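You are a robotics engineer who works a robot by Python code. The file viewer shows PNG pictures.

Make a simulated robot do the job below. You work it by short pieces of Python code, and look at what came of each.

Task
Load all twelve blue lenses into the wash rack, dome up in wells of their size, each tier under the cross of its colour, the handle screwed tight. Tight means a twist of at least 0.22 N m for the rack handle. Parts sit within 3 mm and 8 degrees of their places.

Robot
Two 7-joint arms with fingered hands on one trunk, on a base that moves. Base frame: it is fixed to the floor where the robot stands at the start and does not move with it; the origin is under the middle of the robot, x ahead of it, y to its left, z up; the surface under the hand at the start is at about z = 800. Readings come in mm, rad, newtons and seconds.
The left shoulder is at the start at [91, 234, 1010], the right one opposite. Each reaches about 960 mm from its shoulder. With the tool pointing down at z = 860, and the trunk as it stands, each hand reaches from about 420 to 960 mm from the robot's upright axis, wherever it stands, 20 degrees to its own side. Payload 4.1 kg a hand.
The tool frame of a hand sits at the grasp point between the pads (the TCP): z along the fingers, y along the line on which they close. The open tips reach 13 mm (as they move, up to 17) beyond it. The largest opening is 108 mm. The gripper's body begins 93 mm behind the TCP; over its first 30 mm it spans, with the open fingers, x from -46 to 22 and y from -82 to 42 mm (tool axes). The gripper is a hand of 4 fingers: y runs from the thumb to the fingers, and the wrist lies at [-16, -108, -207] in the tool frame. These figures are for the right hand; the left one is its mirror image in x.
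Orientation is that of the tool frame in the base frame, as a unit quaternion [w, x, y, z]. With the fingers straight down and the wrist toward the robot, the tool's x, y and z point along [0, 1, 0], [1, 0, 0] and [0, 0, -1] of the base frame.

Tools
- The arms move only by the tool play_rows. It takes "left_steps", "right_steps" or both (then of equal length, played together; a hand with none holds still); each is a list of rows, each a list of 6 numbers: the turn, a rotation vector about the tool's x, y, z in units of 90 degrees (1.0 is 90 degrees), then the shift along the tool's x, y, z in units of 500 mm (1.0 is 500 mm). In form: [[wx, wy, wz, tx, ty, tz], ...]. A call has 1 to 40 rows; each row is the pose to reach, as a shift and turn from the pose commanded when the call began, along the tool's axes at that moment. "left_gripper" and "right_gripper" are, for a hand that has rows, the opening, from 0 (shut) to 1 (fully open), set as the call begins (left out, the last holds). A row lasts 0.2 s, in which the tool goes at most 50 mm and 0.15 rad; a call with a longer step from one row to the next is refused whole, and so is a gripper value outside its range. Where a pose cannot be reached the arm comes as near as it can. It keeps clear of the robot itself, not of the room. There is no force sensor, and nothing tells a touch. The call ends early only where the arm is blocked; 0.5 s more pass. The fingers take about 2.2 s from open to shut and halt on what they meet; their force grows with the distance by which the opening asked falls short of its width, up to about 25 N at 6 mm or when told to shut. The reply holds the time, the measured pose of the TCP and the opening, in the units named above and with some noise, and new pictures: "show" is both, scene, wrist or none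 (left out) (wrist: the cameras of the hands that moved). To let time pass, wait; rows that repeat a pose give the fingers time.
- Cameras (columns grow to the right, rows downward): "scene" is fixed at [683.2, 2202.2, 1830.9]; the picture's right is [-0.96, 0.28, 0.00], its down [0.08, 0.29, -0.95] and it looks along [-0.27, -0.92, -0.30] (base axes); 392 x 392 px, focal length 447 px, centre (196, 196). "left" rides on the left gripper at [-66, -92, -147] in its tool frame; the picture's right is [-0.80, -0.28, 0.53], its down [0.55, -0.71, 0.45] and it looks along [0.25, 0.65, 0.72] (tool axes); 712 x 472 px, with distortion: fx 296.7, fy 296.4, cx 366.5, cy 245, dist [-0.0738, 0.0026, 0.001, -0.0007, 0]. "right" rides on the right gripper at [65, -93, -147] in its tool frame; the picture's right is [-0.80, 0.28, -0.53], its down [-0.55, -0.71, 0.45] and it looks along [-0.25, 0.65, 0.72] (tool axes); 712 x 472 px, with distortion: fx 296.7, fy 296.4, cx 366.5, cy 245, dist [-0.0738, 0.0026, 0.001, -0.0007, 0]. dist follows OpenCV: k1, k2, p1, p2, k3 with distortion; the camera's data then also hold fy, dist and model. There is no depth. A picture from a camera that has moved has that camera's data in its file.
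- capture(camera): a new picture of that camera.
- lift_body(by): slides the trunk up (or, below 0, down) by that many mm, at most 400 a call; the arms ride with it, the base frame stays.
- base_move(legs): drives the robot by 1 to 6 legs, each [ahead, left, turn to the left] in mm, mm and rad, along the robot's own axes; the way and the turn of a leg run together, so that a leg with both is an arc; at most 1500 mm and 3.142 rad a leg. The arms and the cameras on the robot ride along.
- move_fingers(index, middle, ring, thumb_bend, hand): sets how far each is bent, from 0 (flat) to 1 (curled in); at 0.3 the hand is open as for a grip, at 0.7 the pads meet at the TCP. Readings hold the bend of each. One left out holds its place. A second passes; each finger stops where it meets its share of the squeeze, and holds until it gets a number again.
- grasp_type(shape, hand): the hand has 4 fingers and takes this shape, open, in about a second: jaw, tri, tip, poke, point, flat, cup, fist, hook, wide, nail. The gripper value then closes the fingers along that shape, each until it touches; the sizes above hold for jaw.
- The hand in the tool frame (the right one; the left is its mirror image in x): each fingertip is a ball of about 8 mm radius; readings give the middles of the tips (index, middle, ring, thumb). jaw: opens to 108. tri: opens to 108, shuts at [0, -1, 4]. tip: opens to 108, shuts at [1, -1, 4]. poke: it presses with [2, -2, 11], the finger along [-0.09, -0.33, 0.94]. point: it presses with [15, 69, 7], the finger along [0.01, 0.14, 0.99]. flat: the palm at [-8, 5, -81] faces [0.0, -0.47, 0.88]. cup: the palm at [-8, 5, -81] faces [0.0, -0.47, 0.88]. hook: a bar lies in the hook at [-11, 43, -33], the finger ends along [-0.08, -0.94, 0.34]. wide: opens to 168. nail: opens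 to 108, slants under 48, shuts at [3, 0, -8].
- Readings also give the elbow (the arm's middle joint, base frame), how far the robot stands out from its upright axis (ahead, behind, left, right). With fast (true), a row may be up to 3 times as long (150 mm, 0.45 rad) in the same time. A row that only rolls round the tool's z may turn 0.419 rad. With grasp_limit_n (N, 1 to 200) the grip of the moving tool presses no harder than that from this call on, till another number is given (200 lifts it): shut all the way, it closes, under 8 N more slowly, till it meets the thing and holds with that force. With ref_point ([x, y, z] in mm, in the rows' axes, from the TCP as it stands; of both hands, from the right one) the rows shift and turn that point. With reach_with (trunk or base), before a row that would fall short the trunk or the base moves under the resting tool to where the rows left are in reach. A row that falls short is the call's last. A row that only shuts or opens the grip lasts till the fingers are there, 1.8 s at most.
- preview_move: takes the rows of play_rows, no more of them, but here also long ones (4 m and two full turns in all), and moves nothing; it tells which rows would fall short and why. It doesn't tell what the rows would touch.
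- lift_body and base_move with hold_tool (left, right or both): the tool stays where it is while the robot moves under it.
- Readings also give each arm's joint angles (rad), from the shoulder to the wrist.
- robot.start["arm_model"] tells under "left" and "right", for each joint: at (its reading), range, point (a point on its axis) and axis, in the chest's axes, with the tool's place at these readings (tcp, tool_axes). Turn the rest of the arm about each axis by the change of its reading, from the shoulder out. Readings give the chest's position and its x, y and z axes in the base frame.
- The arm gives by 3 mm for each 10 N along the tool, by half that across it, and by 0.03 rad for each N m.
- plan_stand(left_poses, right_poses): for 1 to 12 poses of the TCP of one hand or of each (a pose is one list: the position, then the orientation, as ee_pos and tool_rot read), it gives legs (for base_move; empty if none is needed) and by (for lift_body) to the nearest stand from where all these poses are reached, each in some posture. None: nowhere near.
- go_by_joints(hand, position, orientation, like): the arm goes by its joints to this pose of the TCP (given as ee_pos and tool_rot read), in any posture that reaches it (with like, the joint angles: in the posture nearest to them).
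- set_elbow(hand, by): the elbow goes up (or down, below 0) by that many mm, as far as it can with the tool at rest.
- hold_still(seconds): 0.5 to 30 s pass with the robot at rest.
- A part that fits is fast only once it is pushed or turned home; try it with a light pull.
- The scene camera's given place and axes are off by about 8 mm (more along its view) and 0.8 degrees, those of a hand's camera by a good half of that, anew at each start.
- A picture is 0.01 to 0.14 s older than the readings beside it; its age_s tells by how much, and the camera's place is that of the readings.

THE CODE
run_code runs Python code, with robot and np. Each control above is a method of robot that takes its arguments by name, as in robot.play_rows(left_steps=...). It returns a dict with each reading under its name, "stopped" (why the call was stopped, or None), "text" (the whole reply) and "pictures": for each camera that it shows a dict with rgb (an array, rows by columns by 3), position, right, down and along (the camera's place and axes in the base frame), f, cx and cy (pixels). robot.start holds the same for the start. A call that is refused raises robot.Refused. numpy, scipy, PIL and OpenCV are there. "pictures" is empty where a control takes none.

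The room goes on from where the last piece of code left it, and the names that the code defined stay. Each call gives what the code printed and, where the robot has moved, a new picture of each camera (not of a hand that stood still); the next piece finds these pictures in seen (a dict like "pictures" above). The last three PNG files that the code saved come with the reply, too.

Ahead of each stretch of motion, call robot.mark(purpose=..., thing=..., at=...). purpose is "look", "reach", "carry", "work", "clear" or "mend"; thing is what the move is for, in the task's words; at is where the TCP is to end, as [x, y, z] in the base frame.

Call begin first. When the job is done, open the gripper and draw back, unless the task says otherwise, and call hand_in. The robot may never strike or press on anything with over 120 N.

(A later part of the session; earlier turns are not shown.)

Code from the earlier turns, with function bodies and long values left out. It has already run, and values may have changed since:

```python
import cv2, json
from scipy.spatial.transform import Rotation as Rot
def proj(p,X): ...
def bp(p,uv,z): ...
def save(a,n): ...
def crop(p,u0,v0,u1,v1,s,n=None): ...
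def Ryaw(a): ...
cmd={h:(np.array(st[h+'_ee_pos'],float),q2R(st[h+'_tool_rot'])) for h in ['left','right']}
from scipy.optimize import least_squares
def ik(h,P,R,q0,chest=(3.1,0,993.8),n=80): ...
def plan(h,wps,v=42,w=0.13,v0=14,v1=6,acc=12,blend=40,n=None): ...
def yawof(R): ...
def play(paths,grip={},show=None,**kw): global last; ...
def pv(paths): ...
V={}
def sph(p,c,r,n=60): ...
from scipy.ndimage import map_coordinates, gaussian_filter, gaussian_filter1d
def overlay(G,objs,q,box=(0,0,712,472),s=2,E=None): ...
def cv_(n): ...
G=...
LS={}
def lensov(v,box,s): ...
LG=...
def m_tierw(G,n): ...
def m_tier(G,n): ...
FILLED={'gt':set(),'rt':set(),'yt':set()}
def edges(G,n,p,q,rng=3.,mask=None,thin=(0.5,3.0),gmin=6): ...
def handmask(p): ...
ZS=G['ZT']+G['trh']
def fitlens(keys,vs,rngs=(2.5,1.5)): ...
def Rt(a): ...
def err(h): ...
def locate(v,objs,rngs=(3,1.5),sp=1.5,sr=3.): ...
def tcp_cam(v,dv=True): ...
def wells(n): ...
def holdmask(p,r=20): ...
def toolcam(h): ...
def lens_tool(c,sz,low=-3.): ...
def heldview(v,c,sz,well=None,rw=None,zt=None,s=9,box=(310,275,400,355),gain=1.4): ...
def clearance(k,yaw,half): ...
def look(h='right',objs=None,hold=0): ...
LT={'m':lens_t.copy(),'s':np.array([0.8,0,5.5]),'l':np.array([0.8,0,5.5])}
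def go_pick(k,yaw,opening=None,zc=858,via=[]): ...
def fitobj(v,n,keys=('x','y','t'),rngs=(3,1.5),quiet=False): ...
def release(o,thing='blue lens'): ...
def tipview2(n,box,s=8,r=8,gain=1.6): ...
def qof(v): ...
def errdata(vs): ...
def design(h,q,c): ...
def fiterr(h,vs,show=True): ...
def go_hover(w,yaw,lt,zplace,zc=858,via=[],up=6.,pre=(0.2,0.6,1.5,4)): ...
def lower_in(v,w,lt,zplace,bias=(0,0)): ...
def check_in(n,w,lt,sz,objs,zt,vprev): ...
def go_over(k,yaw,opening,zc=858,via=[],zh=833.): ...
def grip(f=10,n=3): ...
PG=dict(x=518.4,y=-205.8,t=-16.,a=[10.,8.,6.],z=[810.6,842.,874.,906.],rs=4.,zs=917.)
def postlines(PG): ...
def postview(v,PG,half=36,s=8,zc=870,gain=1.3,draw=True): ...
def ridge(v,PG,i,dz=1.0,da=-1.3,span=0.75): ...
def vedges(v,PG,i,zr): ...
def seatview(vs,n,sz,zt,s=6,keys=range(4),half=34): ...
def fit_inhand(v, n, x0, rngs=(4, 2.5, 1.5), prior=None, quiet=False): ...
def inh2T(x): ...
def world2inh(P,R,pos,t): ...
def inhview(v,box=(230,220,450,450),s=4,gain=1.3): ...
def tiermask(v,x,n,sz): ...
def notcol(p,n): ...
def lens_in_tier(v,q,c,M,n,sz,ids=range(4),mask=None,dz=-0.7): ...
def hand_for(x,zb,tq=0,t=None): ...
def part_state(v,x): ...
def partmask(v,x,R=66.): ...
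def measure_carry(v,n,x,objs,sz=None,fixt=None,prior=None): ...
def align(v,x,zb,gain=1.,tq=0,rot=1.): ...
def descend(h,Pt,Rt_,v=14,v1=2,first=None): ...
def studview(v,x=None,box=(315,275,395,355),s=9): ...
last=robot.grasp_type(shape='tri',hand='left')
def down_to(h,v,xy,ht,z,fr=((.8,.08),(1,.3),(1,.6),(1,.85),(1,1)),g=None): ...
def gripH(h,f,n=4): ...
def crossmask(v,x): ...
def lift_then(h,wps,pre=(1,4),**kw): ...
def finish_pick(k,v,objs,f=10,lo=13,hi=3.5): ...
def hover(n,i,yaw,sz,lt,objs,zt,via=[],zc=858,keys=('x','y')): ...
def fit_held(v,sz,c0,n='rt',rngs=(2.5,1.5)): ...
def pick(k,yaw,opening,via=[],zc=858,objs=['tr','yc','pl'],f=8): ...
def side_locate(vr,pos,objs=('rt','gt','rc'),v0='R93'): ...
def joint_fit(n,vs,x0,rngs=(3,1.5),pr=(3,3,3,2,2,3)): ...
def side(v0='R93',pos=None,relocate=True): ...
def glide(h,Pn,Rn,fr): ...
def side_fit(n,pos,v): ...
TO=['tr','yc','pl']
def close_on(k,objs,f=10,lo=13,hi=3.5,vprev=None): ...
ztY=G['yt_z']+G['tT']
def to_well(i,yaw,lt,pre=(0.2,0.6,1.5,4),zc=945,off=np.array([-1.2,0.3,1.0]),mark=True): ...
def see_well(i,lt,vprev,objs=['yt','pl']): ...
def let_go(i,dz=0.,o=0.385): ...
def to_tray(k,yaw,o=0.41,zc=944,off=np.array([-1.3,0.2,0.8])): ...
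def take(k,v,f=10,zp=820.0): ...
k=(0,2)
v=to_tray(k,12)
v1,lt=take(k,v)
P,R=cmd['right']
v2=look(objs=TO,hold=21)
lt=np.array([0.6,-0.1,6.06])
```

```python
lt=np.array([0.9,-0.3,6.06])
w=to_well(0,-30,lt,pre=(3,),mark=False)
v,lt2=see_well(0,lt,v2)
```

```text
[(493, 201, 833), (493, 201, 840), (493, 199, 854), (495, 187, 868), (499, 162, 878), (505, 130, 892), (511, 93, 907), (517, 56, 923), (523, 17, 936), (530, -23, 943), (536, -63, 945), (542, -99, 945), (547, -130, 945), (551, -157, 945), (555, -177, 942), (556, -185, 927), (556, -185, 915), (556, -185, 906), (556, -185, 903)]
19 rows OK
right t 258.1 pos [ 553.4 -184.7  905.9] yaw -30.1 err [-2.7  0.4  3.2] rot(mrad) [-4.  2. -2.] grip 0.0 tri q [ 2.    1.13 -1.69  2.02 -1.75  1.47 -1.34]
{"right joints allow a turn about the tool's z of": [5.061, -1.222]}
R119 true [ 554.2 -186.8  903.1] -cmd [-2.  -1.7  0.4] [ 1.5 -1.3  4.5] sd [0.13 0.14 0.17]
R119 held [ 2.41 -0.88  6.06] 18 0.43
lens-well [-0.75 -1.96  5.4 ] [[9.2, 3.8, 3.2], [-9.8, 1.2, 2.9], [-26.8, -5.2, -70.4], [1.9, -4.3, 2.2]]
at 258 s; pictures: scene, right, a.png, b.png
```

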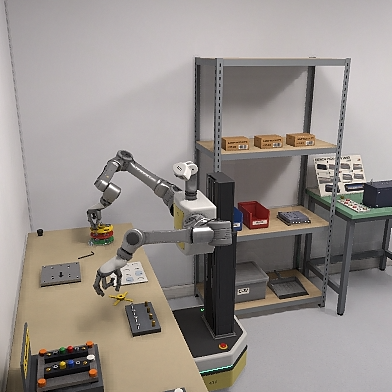

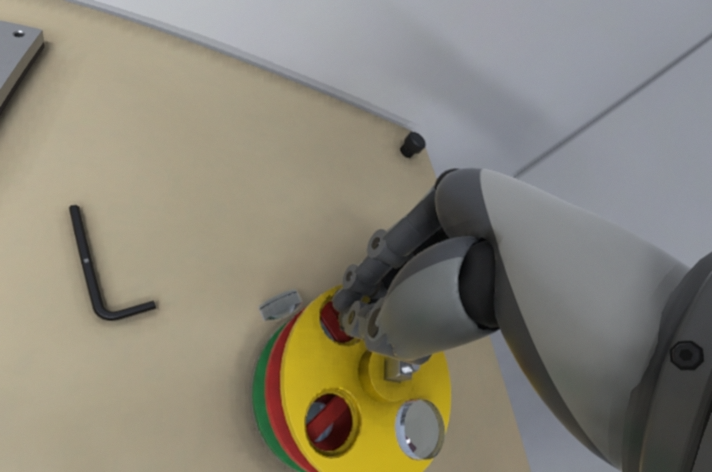

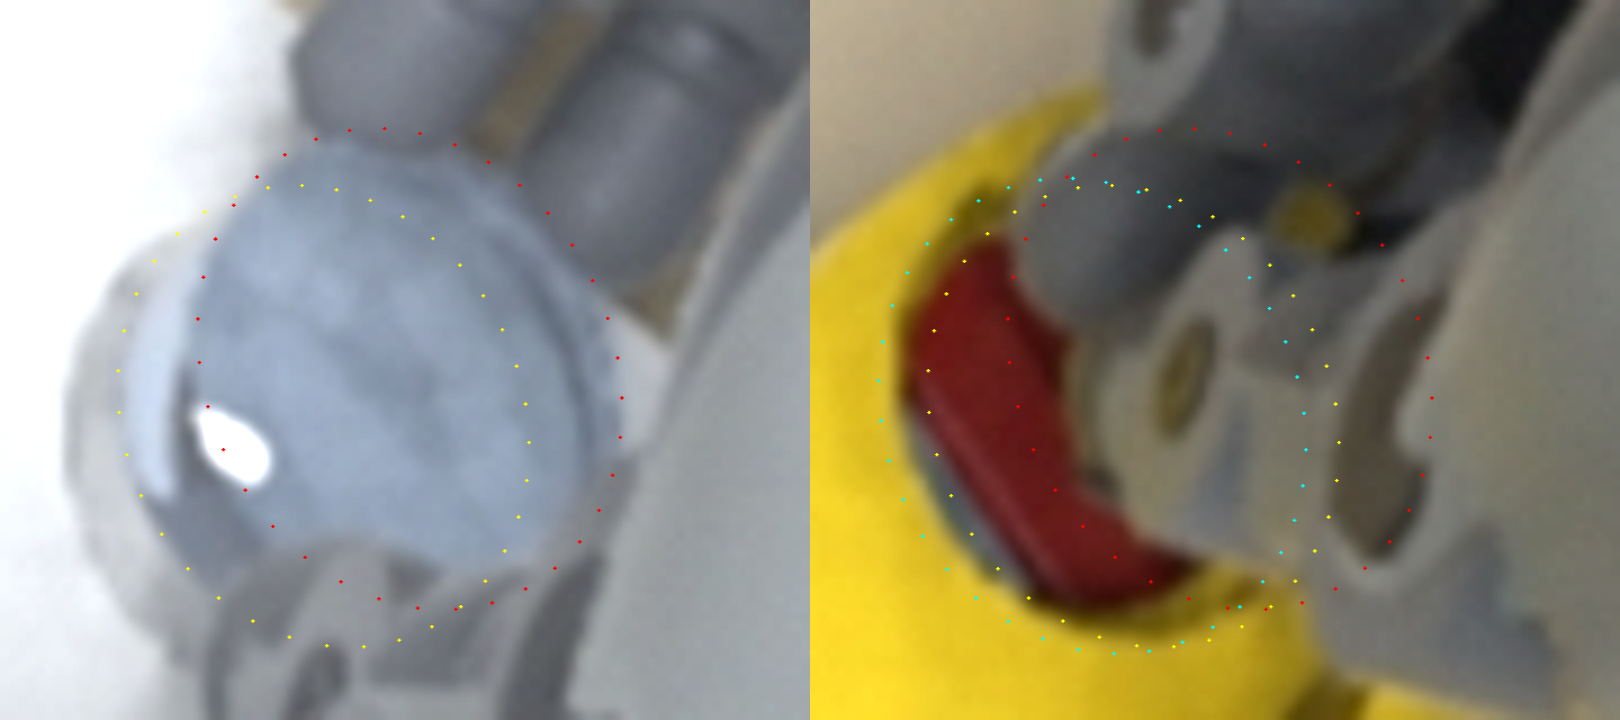

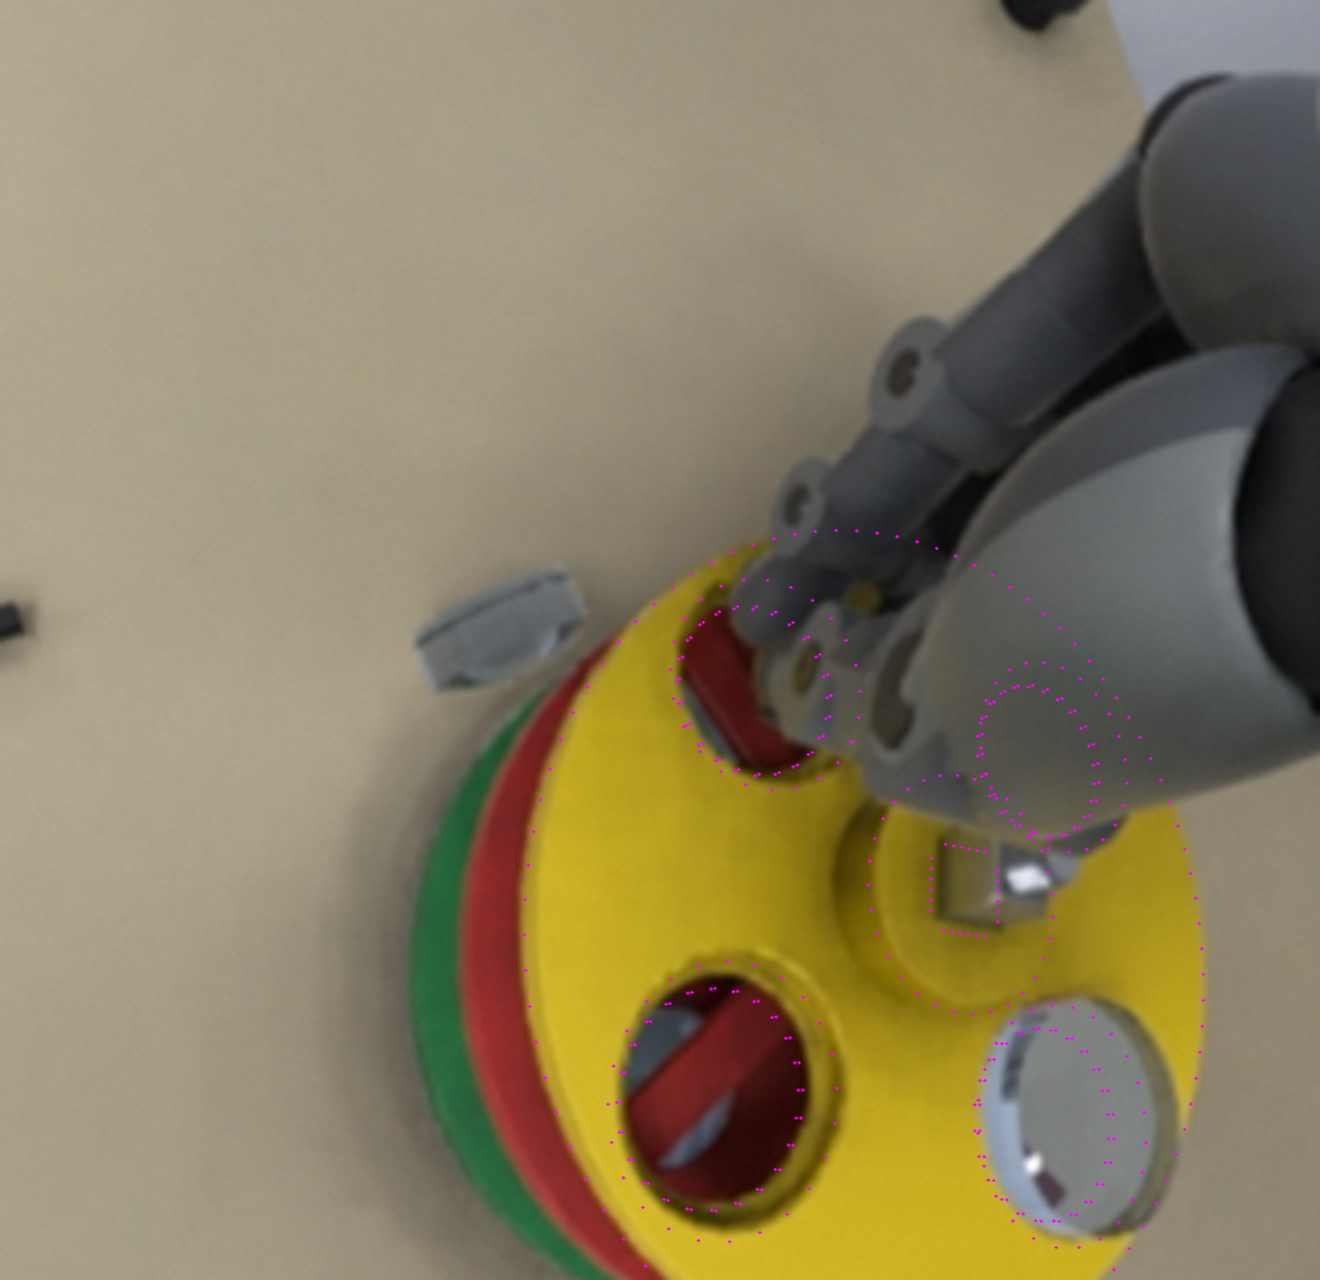

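```python
va=look(objs=['yt','rt','gt','pl'])
print(np.abs(V[va]['rgb'].astype(int)-V[v]['rgb']).mean())
save(np.hstack([crop(V[v],245,270,325,340,12),crop(V[va],245,270,325,340,12)]),'a.png')
s=robot.capture(camera='scene')['pictures']['scene']
save(crop(s['rgb'],60,205,140,265,16),'b.png')
vl=look('left'); save(crop(V[vl],0,0,712,472,2),'c.png')
q=cv_(va)
for z in(800,816.5,833): print(z,bp(q,np.array([281.,305.]),z))
```

```text
R120 true [ 554.7 -186.8  903. ] -cmd [-1.5 -1.7  0.3] [ 1.8 -1.2  4.4] sd [0.13 0.13 0.18]
6.800025193613915
800 [[ 590.97825934 -171.23147419  800.        ]]
816.5 [[ 585.74807684 -165.74132768  816.5       ]]
833 [[ 580.51789434 -160.25118117  833.        ]]
at 259 s; pictures: a.png, b.png, c.png
```

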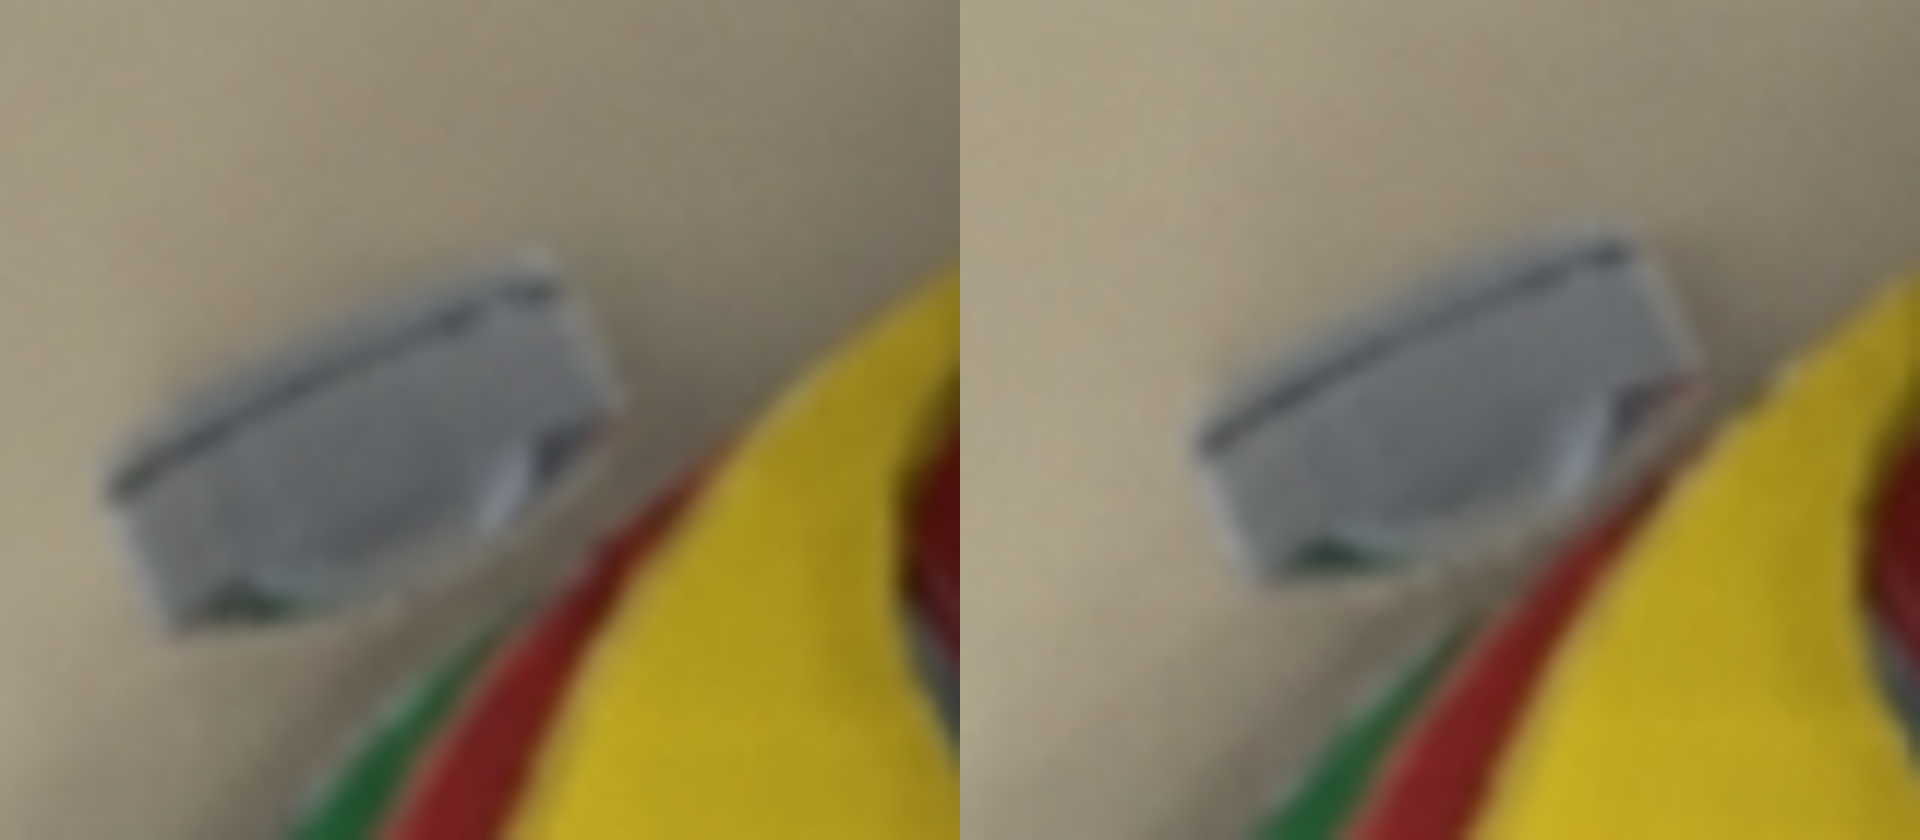

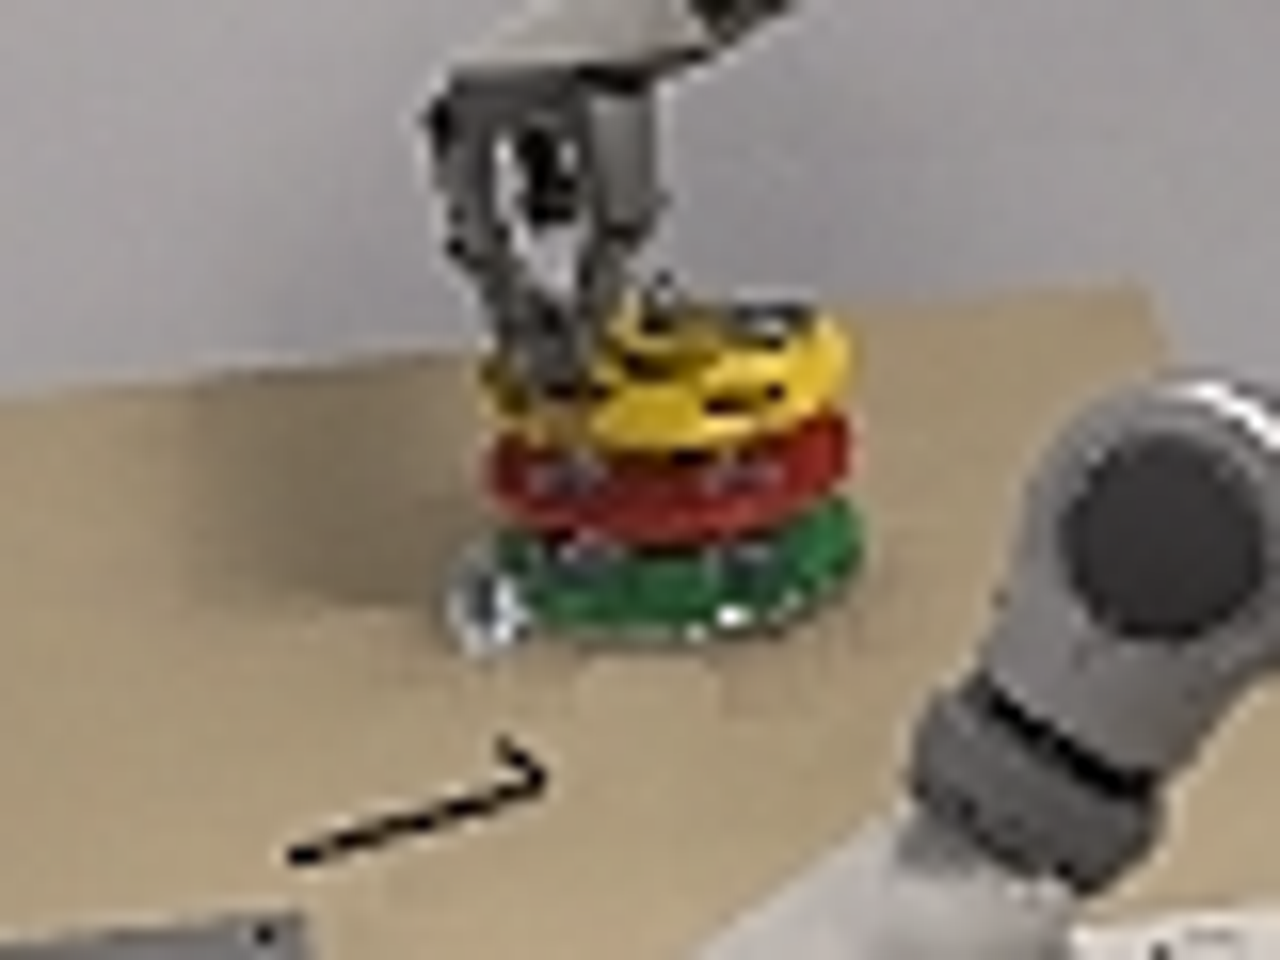

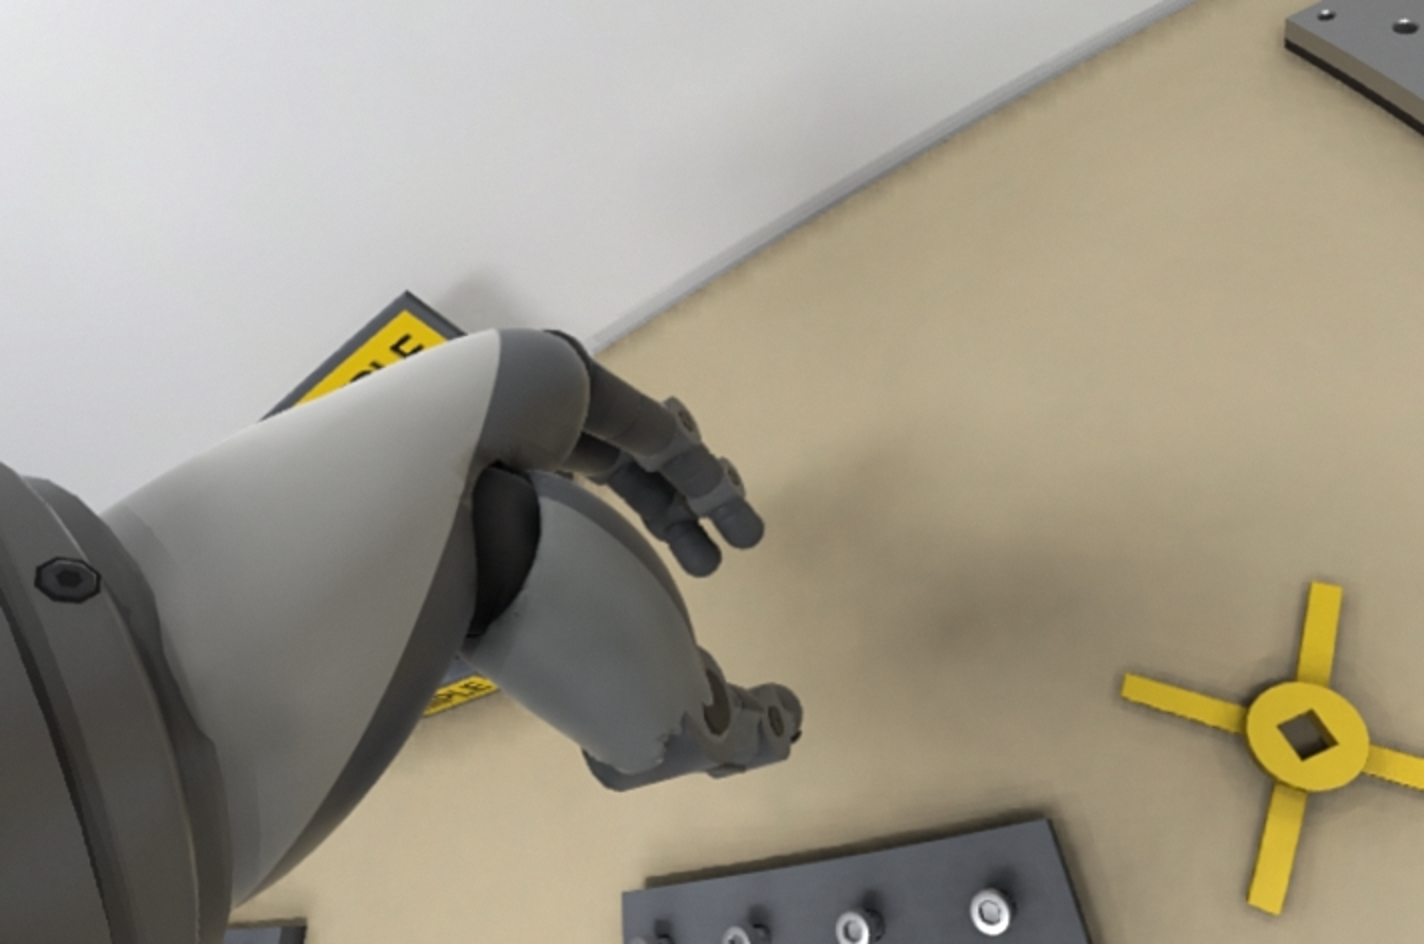

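```python
seq=[]
for i in range(3):
    r=robot.capture(camera='right'); seq.append((r.get('time_s'),r['pictures']['right']['rgb'])); print(r.get('time_s'),r['pictures']['right'].get('age_s'))
save(np.hstack([crop(a,245,240,355,340,5) for t,a in [(0,V[va]['rgb'])]+seq[::2]]),'a.png')
```

```text
None 0.046
None 0.046
None 0.046
at 259 s; pictures: a.png
```

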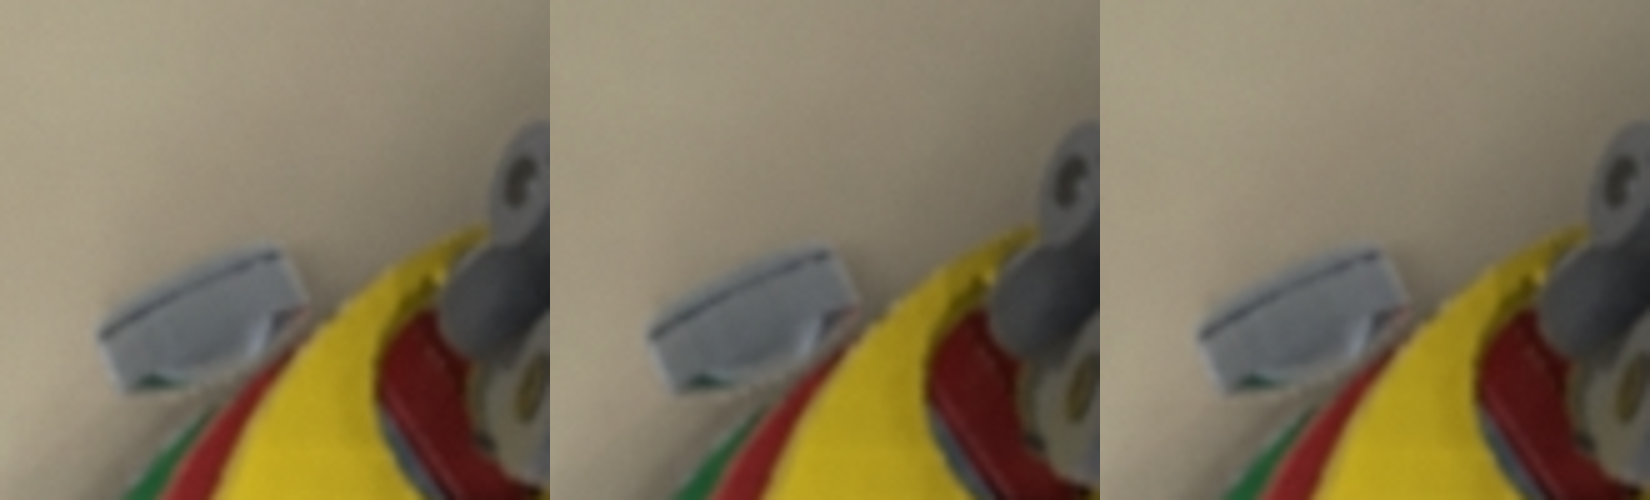

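```python
p=V[va]; img=p['rgb'].astype(float); q=cv_(va)
feat=(img[:,:,2]-img[:,:,0])/(img.sum(2)+1)*3
save(np.hstack([np.clip(crop(p,255,275,320,330,14)*1.5,0,255),cv2.resize(np.clip((feat[275:330,255:320]+0.3)*600,0,255).astype(np.uint8),None,fx=14,fy=14,interpolation=cv2.INTER_CUBIC)[:,:,None].repeat(3,2)]),'a.png')
def lens3d(c,ax,r=16.8,h=12.4,d=3.,n=72):
    # c: centre of the rim cylinder, ax: unit vector flat->dome
    ax=np.array(ax,float); e1=np.cross(ax,[0.01,0,1.]) if abs(ax[2])<.9 else np.array([1.,0,0]); e1-=ax*(e1@ax); e1/=np.linalg.norm(e1); e2=np.cross(ax,e1); a=np.linspace(0,2*np.pi,n,endpoint=False)
    ring=lambda rr,z: c+z*ax+rr*(np.cos(a)[:,None]*e1+np.sin(a)[:,None]*e2)
    Rs=(r*r+d*d)/(2*d)
    return np.vstack([ring(r,-h/2),ring(r,h/2)]+[ring(r*f,h/2+np.sqrt(Rs**2-(r*f)**2)-(Rs-d)) for f in(.85,.7,.55,.4,.25,.1)])
def sil_points(feat,c0,rmin=4,rmax=27,n=72):
    out=[]
    for a in np.linspace(0,2*np.pi,n,endpoint=False):
        s=np.arange(rmin,rmax,.1); U=c0+s[:,None]*[np.cos(a),np.sin(a)]; f=map_coordinates(feat,[U[:,1],U[:,0]],order=1)
        g=gaussian_filter1d(f,7,order=1); i=np.argmin(g); out.append(np.r_[U[i],-g[i]])
    return np.array(out)
SP=sil_points(feat,np.array([285.5,303.5])); 
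# keep points whose outside is table-coloured
def sdist(H,U):
    H=H.astype(np.float32); return np.array([-cv2.pointPolygonTest(H,(float(u[0]),float(u[1])),True) for u in U])
def hull(q,X): return cv2.convexHull(proj(q,X).astype(np.float32))
res={}
for nm,a0 in(('dome to rack',200),('dome away',20)):
    def f(x):
        c=np.r_[x[:2],G['ZT']+16.8]; ax=[np.cos(np.radians(x[2])),np.sin(np.radians(x[2])),0]
        return np.r_[sdist(hull(q,lens3d(c,ax,16.8,x[3],x[4])),SP[:,:2]),(x[3]-12)*.1,(x[4]-3)*.3]
    best=None
    for da in(-20,0,20):
        s=least_squares(f,[589,-171,a0+da,12,3],loss='cauchy',f_scale=.4,diff_step=1e-4,x_scale=[1,1,2,1,1],bounds=([0,-400,-400,5,.3],[900,0,400,20,8]))
        if best is None or s.cost<best.cost: best=s
    res[nm]=best.x; print(nm,best.x.round(2),round(best.cost,2),np.median(np.abs(best.fun)).round(2),'r',np.hypot(best.x[0]-PG['x'],best.x[1]-PG['y']).round(1),'dir',np.degrees(np.arctan2(best.x[1]-PG['y'],best.x[0]-PG['x'])).round(1))
ims=[]
for nm,x in res.items():
    im=np.clip(crop(p,255,275,320,330,14)*1.5,0,255).astype(np.uint8); X=lens3d(np.r_[x[:2],G['ZT']+16.8],[np.cos(np.radians(x[2])),np.sin(np.radians(x[2])),0],16.8,x[3],x[4])
    for U,col in((SP[:,:2],(0,255,0)),(proj(q,X[:72]),(255,0,0)),(proj(q,X[72:144]),(0,0,255)),(hull(q,X)[:,0],(255,255,0))):
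        for u in (U-(255,275)+.5)*14-.5: cv2.circle(im,tuple(np.round(u*16).astype(int)),24,col,-1,cv2.LINE_AA,4)
    ims.append(im)
save(np.hstack(ims),'b.png'); print(q['position'])
```

```text
dome to rack [ 587.36 -168.84  202.81   11.16    8.  ] 9.16 0.27 r 77.9 dir 28.2
dome away [ 584.51 -170.08   23.38   17.28    2.05] 9.48 0.39 r 74.8 dir 28.4
[ 511.45139785  -87.75176371 1050.88860929]
at 259 s; pictures: a.png, b.png
```

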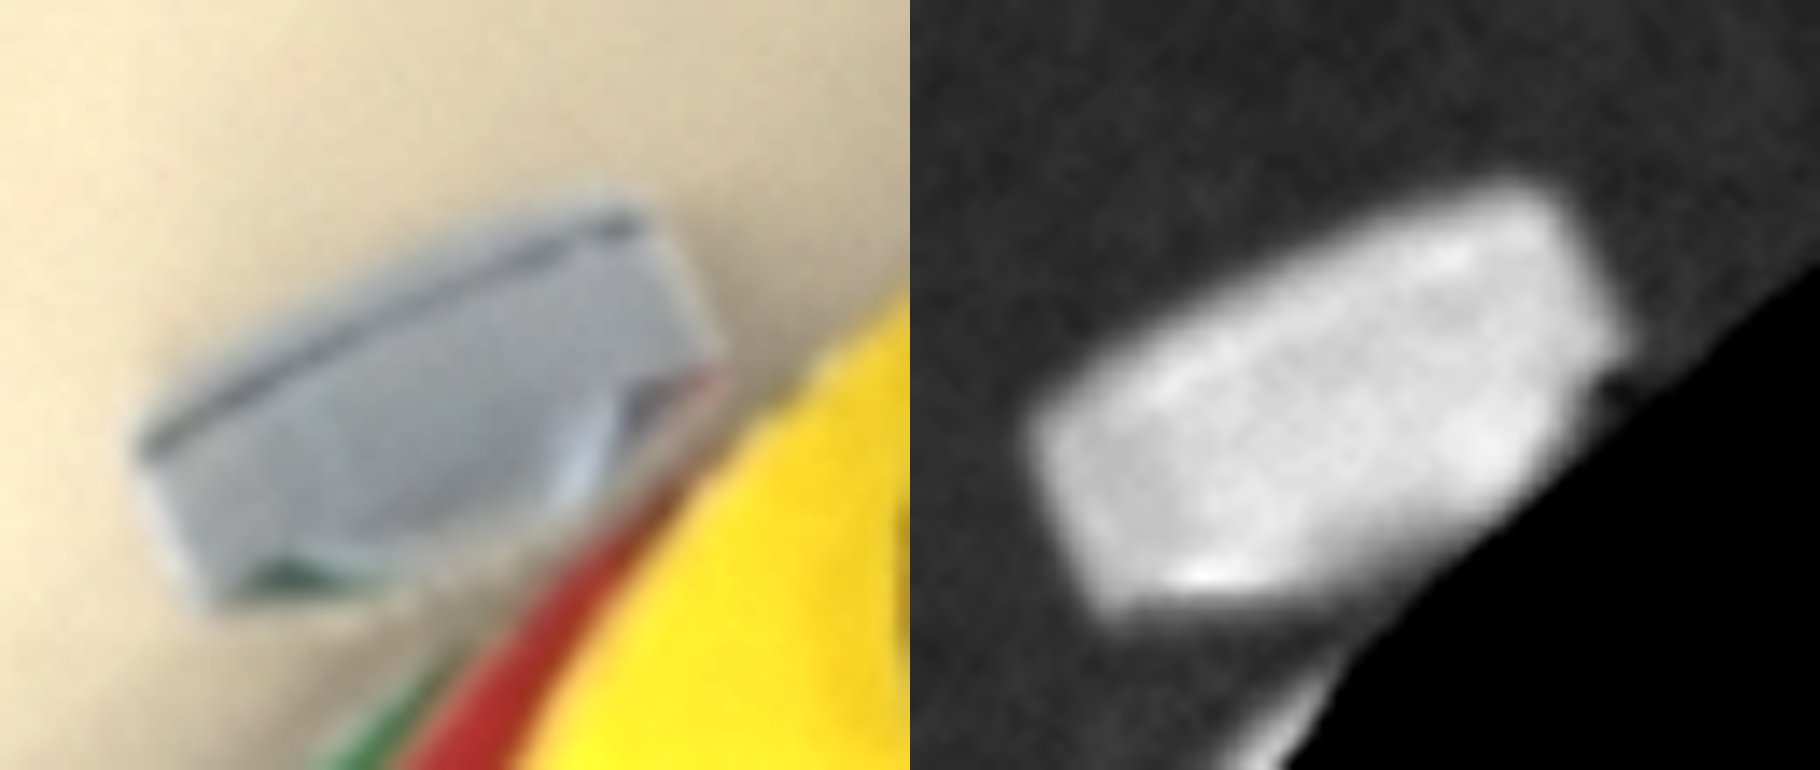

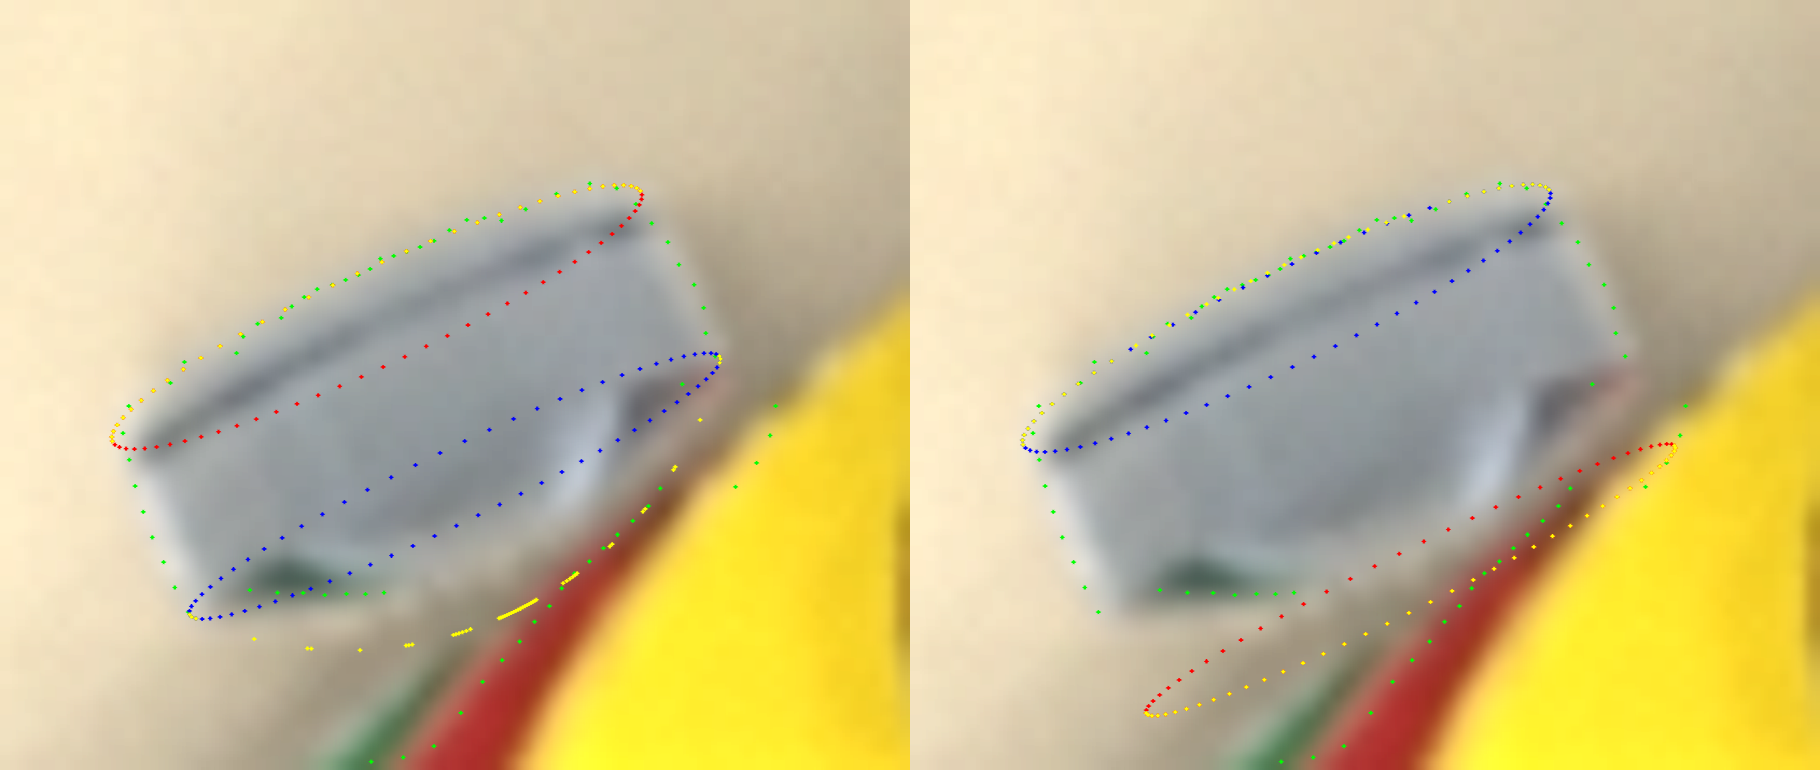

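```python
LC=np.array([587.5,-168.8]); al=np.radians(23); nrm=np.array([np.cos(al),np.sin(al),0]); tng=np.array([-np.sin(al),np.cos(al),0])
def Rtilt(yaw,phi): return Rot.from_rotvec(tng*np.radians(phi)).as_matrix()@Ryaw(yaw)
for yaw,phi in((-30,35),(-45,35),(-60,35),(-45,30)):
    Rr=Rtilt(yaw,phi); print(yaw,phi,'cam',np.round(Rr@np.array([65,-93,-147.]),0)@np.c_[nrm,tng,[0,0,1]].round(2))
    pv({'right':plan('right',[(np.r_[LC+nrm[:2]*8,915],Ryaw(-33)),(np.r_[LC,845],Rr),(np.r_[LC+nrm[:2]*50,822],Rr)])})
    try: print(np.round(ik('right',np.r_[LC,842],Rr,np.array(last['right_joint angles']))[0],2))
    except Exception as e: print(e)
print([j['range'] for j in robot.start['arm_model']['right']['joints']] if 'joints' in robot.start['arm_model']['right'] else robot.start['arm_model']['right'])
```

```text
-30 35 cam [ 80.64 113.42 123.  ]
10 rows OK
[ 1.98  0.73 -2.    1.41 -1.33  1.55 -1.89]
-45 35 cam [105.45 110.5  106.  ]
11 rows OK
[ 2.01  0.63 -2.1   1.35 -1.28  1.64 -1.69]
-60 35 cam [128.06  99.83  90.  ]
12 rows OK
[ 2.03  0.54 -2.19  1.26 -1.21  1.73 -1.52]
-45 30 cam [ 95.61 110.33 115.  ]
10 rows OK
[ 2.02  0.68 -2.06  1.42 -1.33  1.6  -1.61]
{'at': [1.47847, 1.17862, -0.62867, 1.80572, -1.77692, 1.80101, -2.27294], 'range': [[-1.15192, 2.96706], [-0.40143, 2.56563], [-2.56563, 2.56563], [0.03491, 2.51327], [-2.86234, 2.86234], [-2.00713, 2.00713], [-3.00197, 3.00197]], 'point': [[66.0, -165.7, 0.6], [87.6, -233.5, 19.5], [160.5, -320.0, 39.5], [347.2, -503.3, 105.6], [408.6, -443.6, 175.0], [450.0, -234.6, 271.2], [483.4, -234.6, 227.5]], 'axis': [[-0.0012, -0.9554, 0.2954], [-0.0883, -0.2942, -0.9517], [0.6348, -0.7529, 0.1738], [-0.5688, -0.3032, 0.7645], [0.3607, 0.7435, 0.5632], [-0.6071, 0.6456, -0.4634], [0.6071, 0.0005, -0.7947]], 'slides': [False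, False, False, False, False, False, False], 'tcp': [559.6, -218.3, 65.0], 'tool_axes': [[-0.0006, 1.0, 0.0002], [1.0, 0.0006, 0.0066], [0.0066, 0.0002, -1.0]]}
at 259 s; pictures: scene
```

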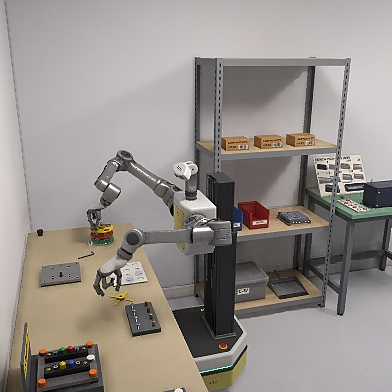

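```python
robot.mark(purpose='mend',thing='blue lens',at=[587.5,-168.8,843.])
P,R=cmd['right']
p=plan('right',[(np.r_[P[:2]+[3,2],914],R),(np.r_[LC+[1.5,1.0],922],Ryaw(-31))],v=25,v0=5,v1=3,acc=6,blend=10)
play({'right':p})
last=robot.grasp_type(shape='poke',hand='right'); print(last['right_fingertips'],last['right_bend'],last['right_grip_width'])
vb=look(objs=['yt','rt','gt','pl'])
q=cv_(vb); c=proj(q,np.r_[LC,816.5])[0]; print(c,(q['position']-np.r_[LC,816.5])@np.c_[nrm,tng])
box=(int(c[0])-35,int(c[1])-30,int(c[0])+35,int(c[1])+30)
save(np.clip(crop(V[vb],*box,14)*1.5,0,255),'a.png')
s=robot.capture(camera='scene')['pictures']['scene']
save(crop(s['rgb'],55,185,135,255,14),'b.png')
```

```text
right t 260.3 pos [ 586.5 -167.4  925. ] yaw -30.9 err [-2.5  0.4  3. ] rot(mrad) [-1.  2.  1.] grip 0.0 tri q [ 2.02  1.06 -1.69  1.88 -1.72  1.47 -1.41]
{"right joints allow a turn about the tool's z of": [5.061, -1.222]}
[[2.1, 5.8, 5.0], [-10.5, -4.0, -45.9], [-26.4, -7.3, -53.6], [6.7, 0.1, -42.1]] [0.67, 0.9, 0.92, 1.0] 0.0
R122 true [ 586.8 -167.4  923.5] -cmd [-2.2  0.4  1.5] [2.1 3.  1.7] sd [0.13 0.13 0.14]
[300.11563092 345.44686077] [  1.52542715 109.28286634]
at 262 s; pictures: scene, right, a.png, b.png
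```

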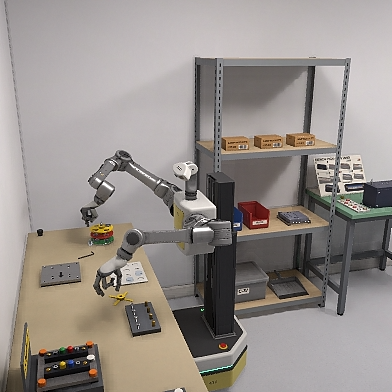

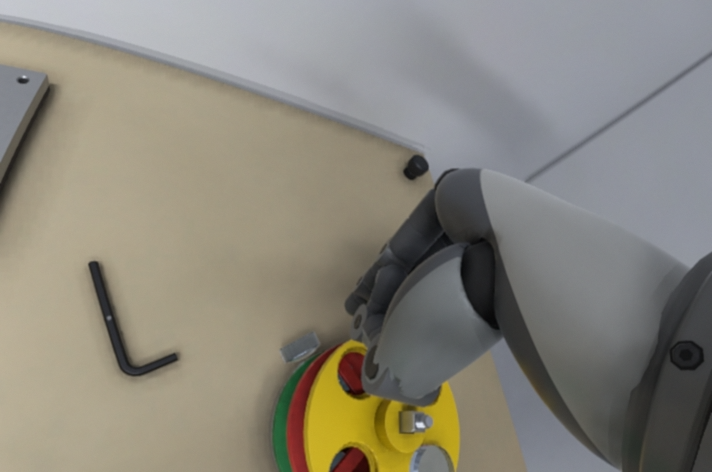

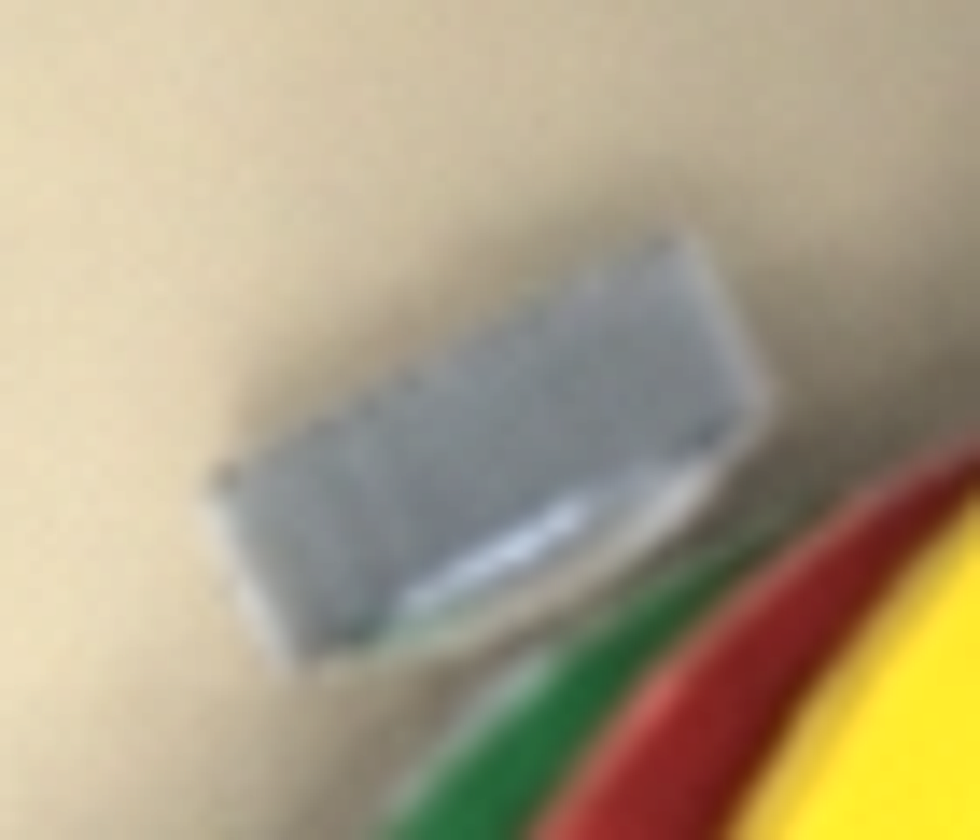

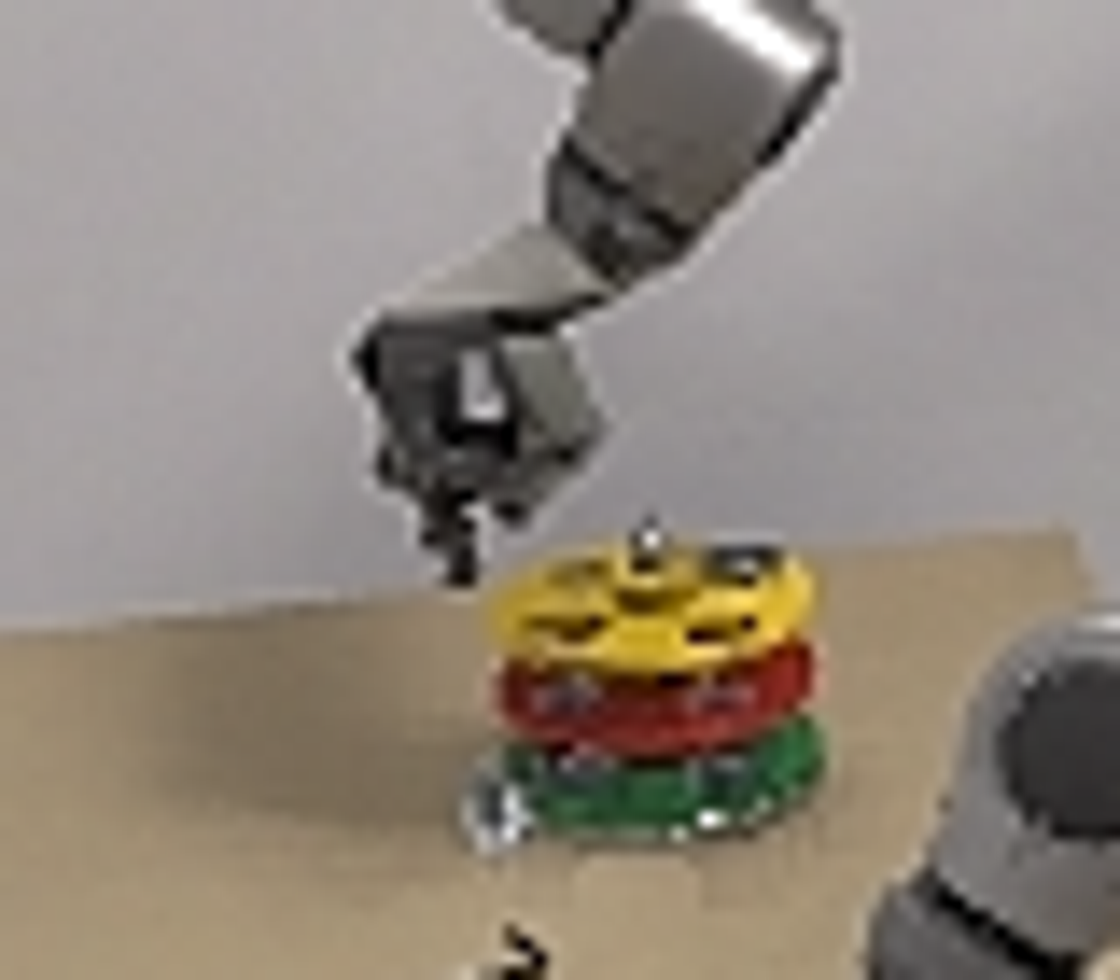

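```python
q=cv_(vb); U=(np.array([(205,490),(690,230),(295,665),(775,405)])+.5)/14-.5+box[:2]
Xc=np.vstack([bp(q,u,G['ZT']+16.8) for u in U]); print(Xc.round(1))
LC=Xc.mean(0)[:2]; tv=(Xc[0]-Xc[1]+Xc[2]-Xc[3])/2; print('centre',LC.round(2),'len',np.linalg.norm(tv).round(1),'axis',np.degrees(np.arctan2(-tv[0],tv[1])).round(1),'thick',np.linalg.norm((Xc[0]+Xc[1]-Xc[2]-Xc[3])/2).round(1),'r',np.hypot(*(LC-[PG['x'],PG['y']])).round(1))
al=np.arctan2(-tv[0],tv[1]); nrm=np.array([np.cos(al),np.sin(al),0]); tng=np.array([-np.sin(al),np.cos(al),0])
BALL=np.array([2.1,5.8,5.0]); Rk=Rtilt(-42,35); ZB=G['ZT']+33.6+8
Ph=np.r_[LC,ZB+8]+nrm*2-Rk@BALL-np.array([-1.8,0.3,1.2])
P,R=cmd['right']
p=plan('right',[(np.r_[LC,900]+nrm*16,Rtilt(-38,18)),(Ph+nrm*8+[0,0,18],Rk),(Ph,Rk)],v=36,w=0.11,v0=6,v1=1.5,acc=7,blend=[20,10])
HP=np.array([(2.1,5.8,5,8),(4,14,-18,9),(0,-22,-24,9),(-13,-50,-55,11),(5,-50,-55,11),(-10,20,-28,9),(-10,-2,-28,9),(-28,18,-36,9),(-28,-5,-38,9),(-42,-47,-95,9),(-42,35,-95,9)],float)
def rackclear(P,R,HP=HP,ztop=882.5):
    X=P+HP[:,:3]@R.T; r=np.hypot(X[:,0]-PG['x'],X[:,1]-PG['y'])-63.8; dz=X[:,2]-ztop
    return np.where(dz>0,np.hypot(np.maximum(r,0),dz),r)-HP[:,3]
for a,b in p: print(a.round(0),rackclear(a,b).min().round(1),rackclear(a,b).argmin())
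assert min(rackclear(a,b).min() for a,b in p)>5
assert pv({'right':p}); play({'right':p}); print(last['right_fingertips'])
vc=look(objs=['yt','rt','gt'])
def lensview(v,c,ax,ball=None,s=10,half=55):
    q=cv_(v); m=proj(q,np.array(c)+[0,0,8])[0]; box=(int(m[0])-half,int(m[1])-half,int(m[0])+half,int(m[1])+half)
    im=np.clip(crop(V[v],*box,s)*1.5,0,255).astype(np.uint8); X=lens3d(np.array(c),ax,16.8,12.,3.8)
    L=[(proj(q,X[:72:2]),(255,0,0)),(proj(q,X[72:144:2]),(0,0,255))]
    if ball is not None: L.append((proj(q,sph(q,ball,8.)),(0,255,0)))
    for U,col in L:
        for u in (U-box[:2]+.5)*s-.5: cv2.circle(im,tuple(np.round(u*16).astype(int)),20,col,-1,cv2.LINE_AA,4)
    return im
p_=V[vc]; B=p_['Pt']+p_['Rt']@np.array(last['right_fingertips'][0]); print('ball rel',((B-np.r_[LC,ZB])@np.c_[nrm,tng,[0,0,1]]).round(2))
save(lensview(vc,np.r_[LC,G['ZT']+16.8],-nrm,B),'a.png'); save(overlay(G,['yt','rt','gt'],cv_(vc),(0,0,712,472),2),'b.png')
```

```text
[[ 585.4 -150.   816.5]
 [ 599.5 -183.1  816.5]
 [ 574.9 -154.8  816.5]
 [ 587.9 -187.8  816.5]]
centre [ 586.91 -168.93] len 35.7 axis 22.3 thick 12.1 r 77.4
[ 590. -167.  920.] 31.4 0
[ 592. -167.  918.] 29.8 0
[ 594. -166.  913.] 27.8 0
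[ 597. -165.  908.] 25.6 0
[ 599. -164.  900.] 23.5 0
[ 599. -163.  892.] 21.8 0
[ 598. -162.  885.] 20.3 0
[ 597. -162.  879.] 18.6 0
[ 596. -162.  875.] 17.1 0
[ 593. -163.  866.] 13.8 0
[ 590. -164.  858.] 10.5 0
[ 588. -165.  855.] 9.1 0
12 rows OK
right t 264.8 pos [ 586.7 -165.4  856.3] yaw -46.2 err [-1.5 -0.6  1.5] rot(mrad) [-2.  5.  1.] grip 0.0 poke q [ 1.94  0.71 -1.89  1.37 -1.4   1.76 -1.71]
{"right joints allow a turn about the tool's z of": [1.047, -1.222]}
[[2.8, -1.4, 2.3], [-9.6, -3.6, -50.7], [-27.0, -8.5, -58.8], [6.3, -3.2, -44.0]]
R123 true [ 586.4 -165.6  855.3] -cmd [-1.8 -0.8  0.6] [-0.1  7.6  0.4] sd [0.22 0.25 0.18]
ball rel [ 1.06  5.79 11.  ]
at 265 s; pictures: scene, right, a.png, b.png
```

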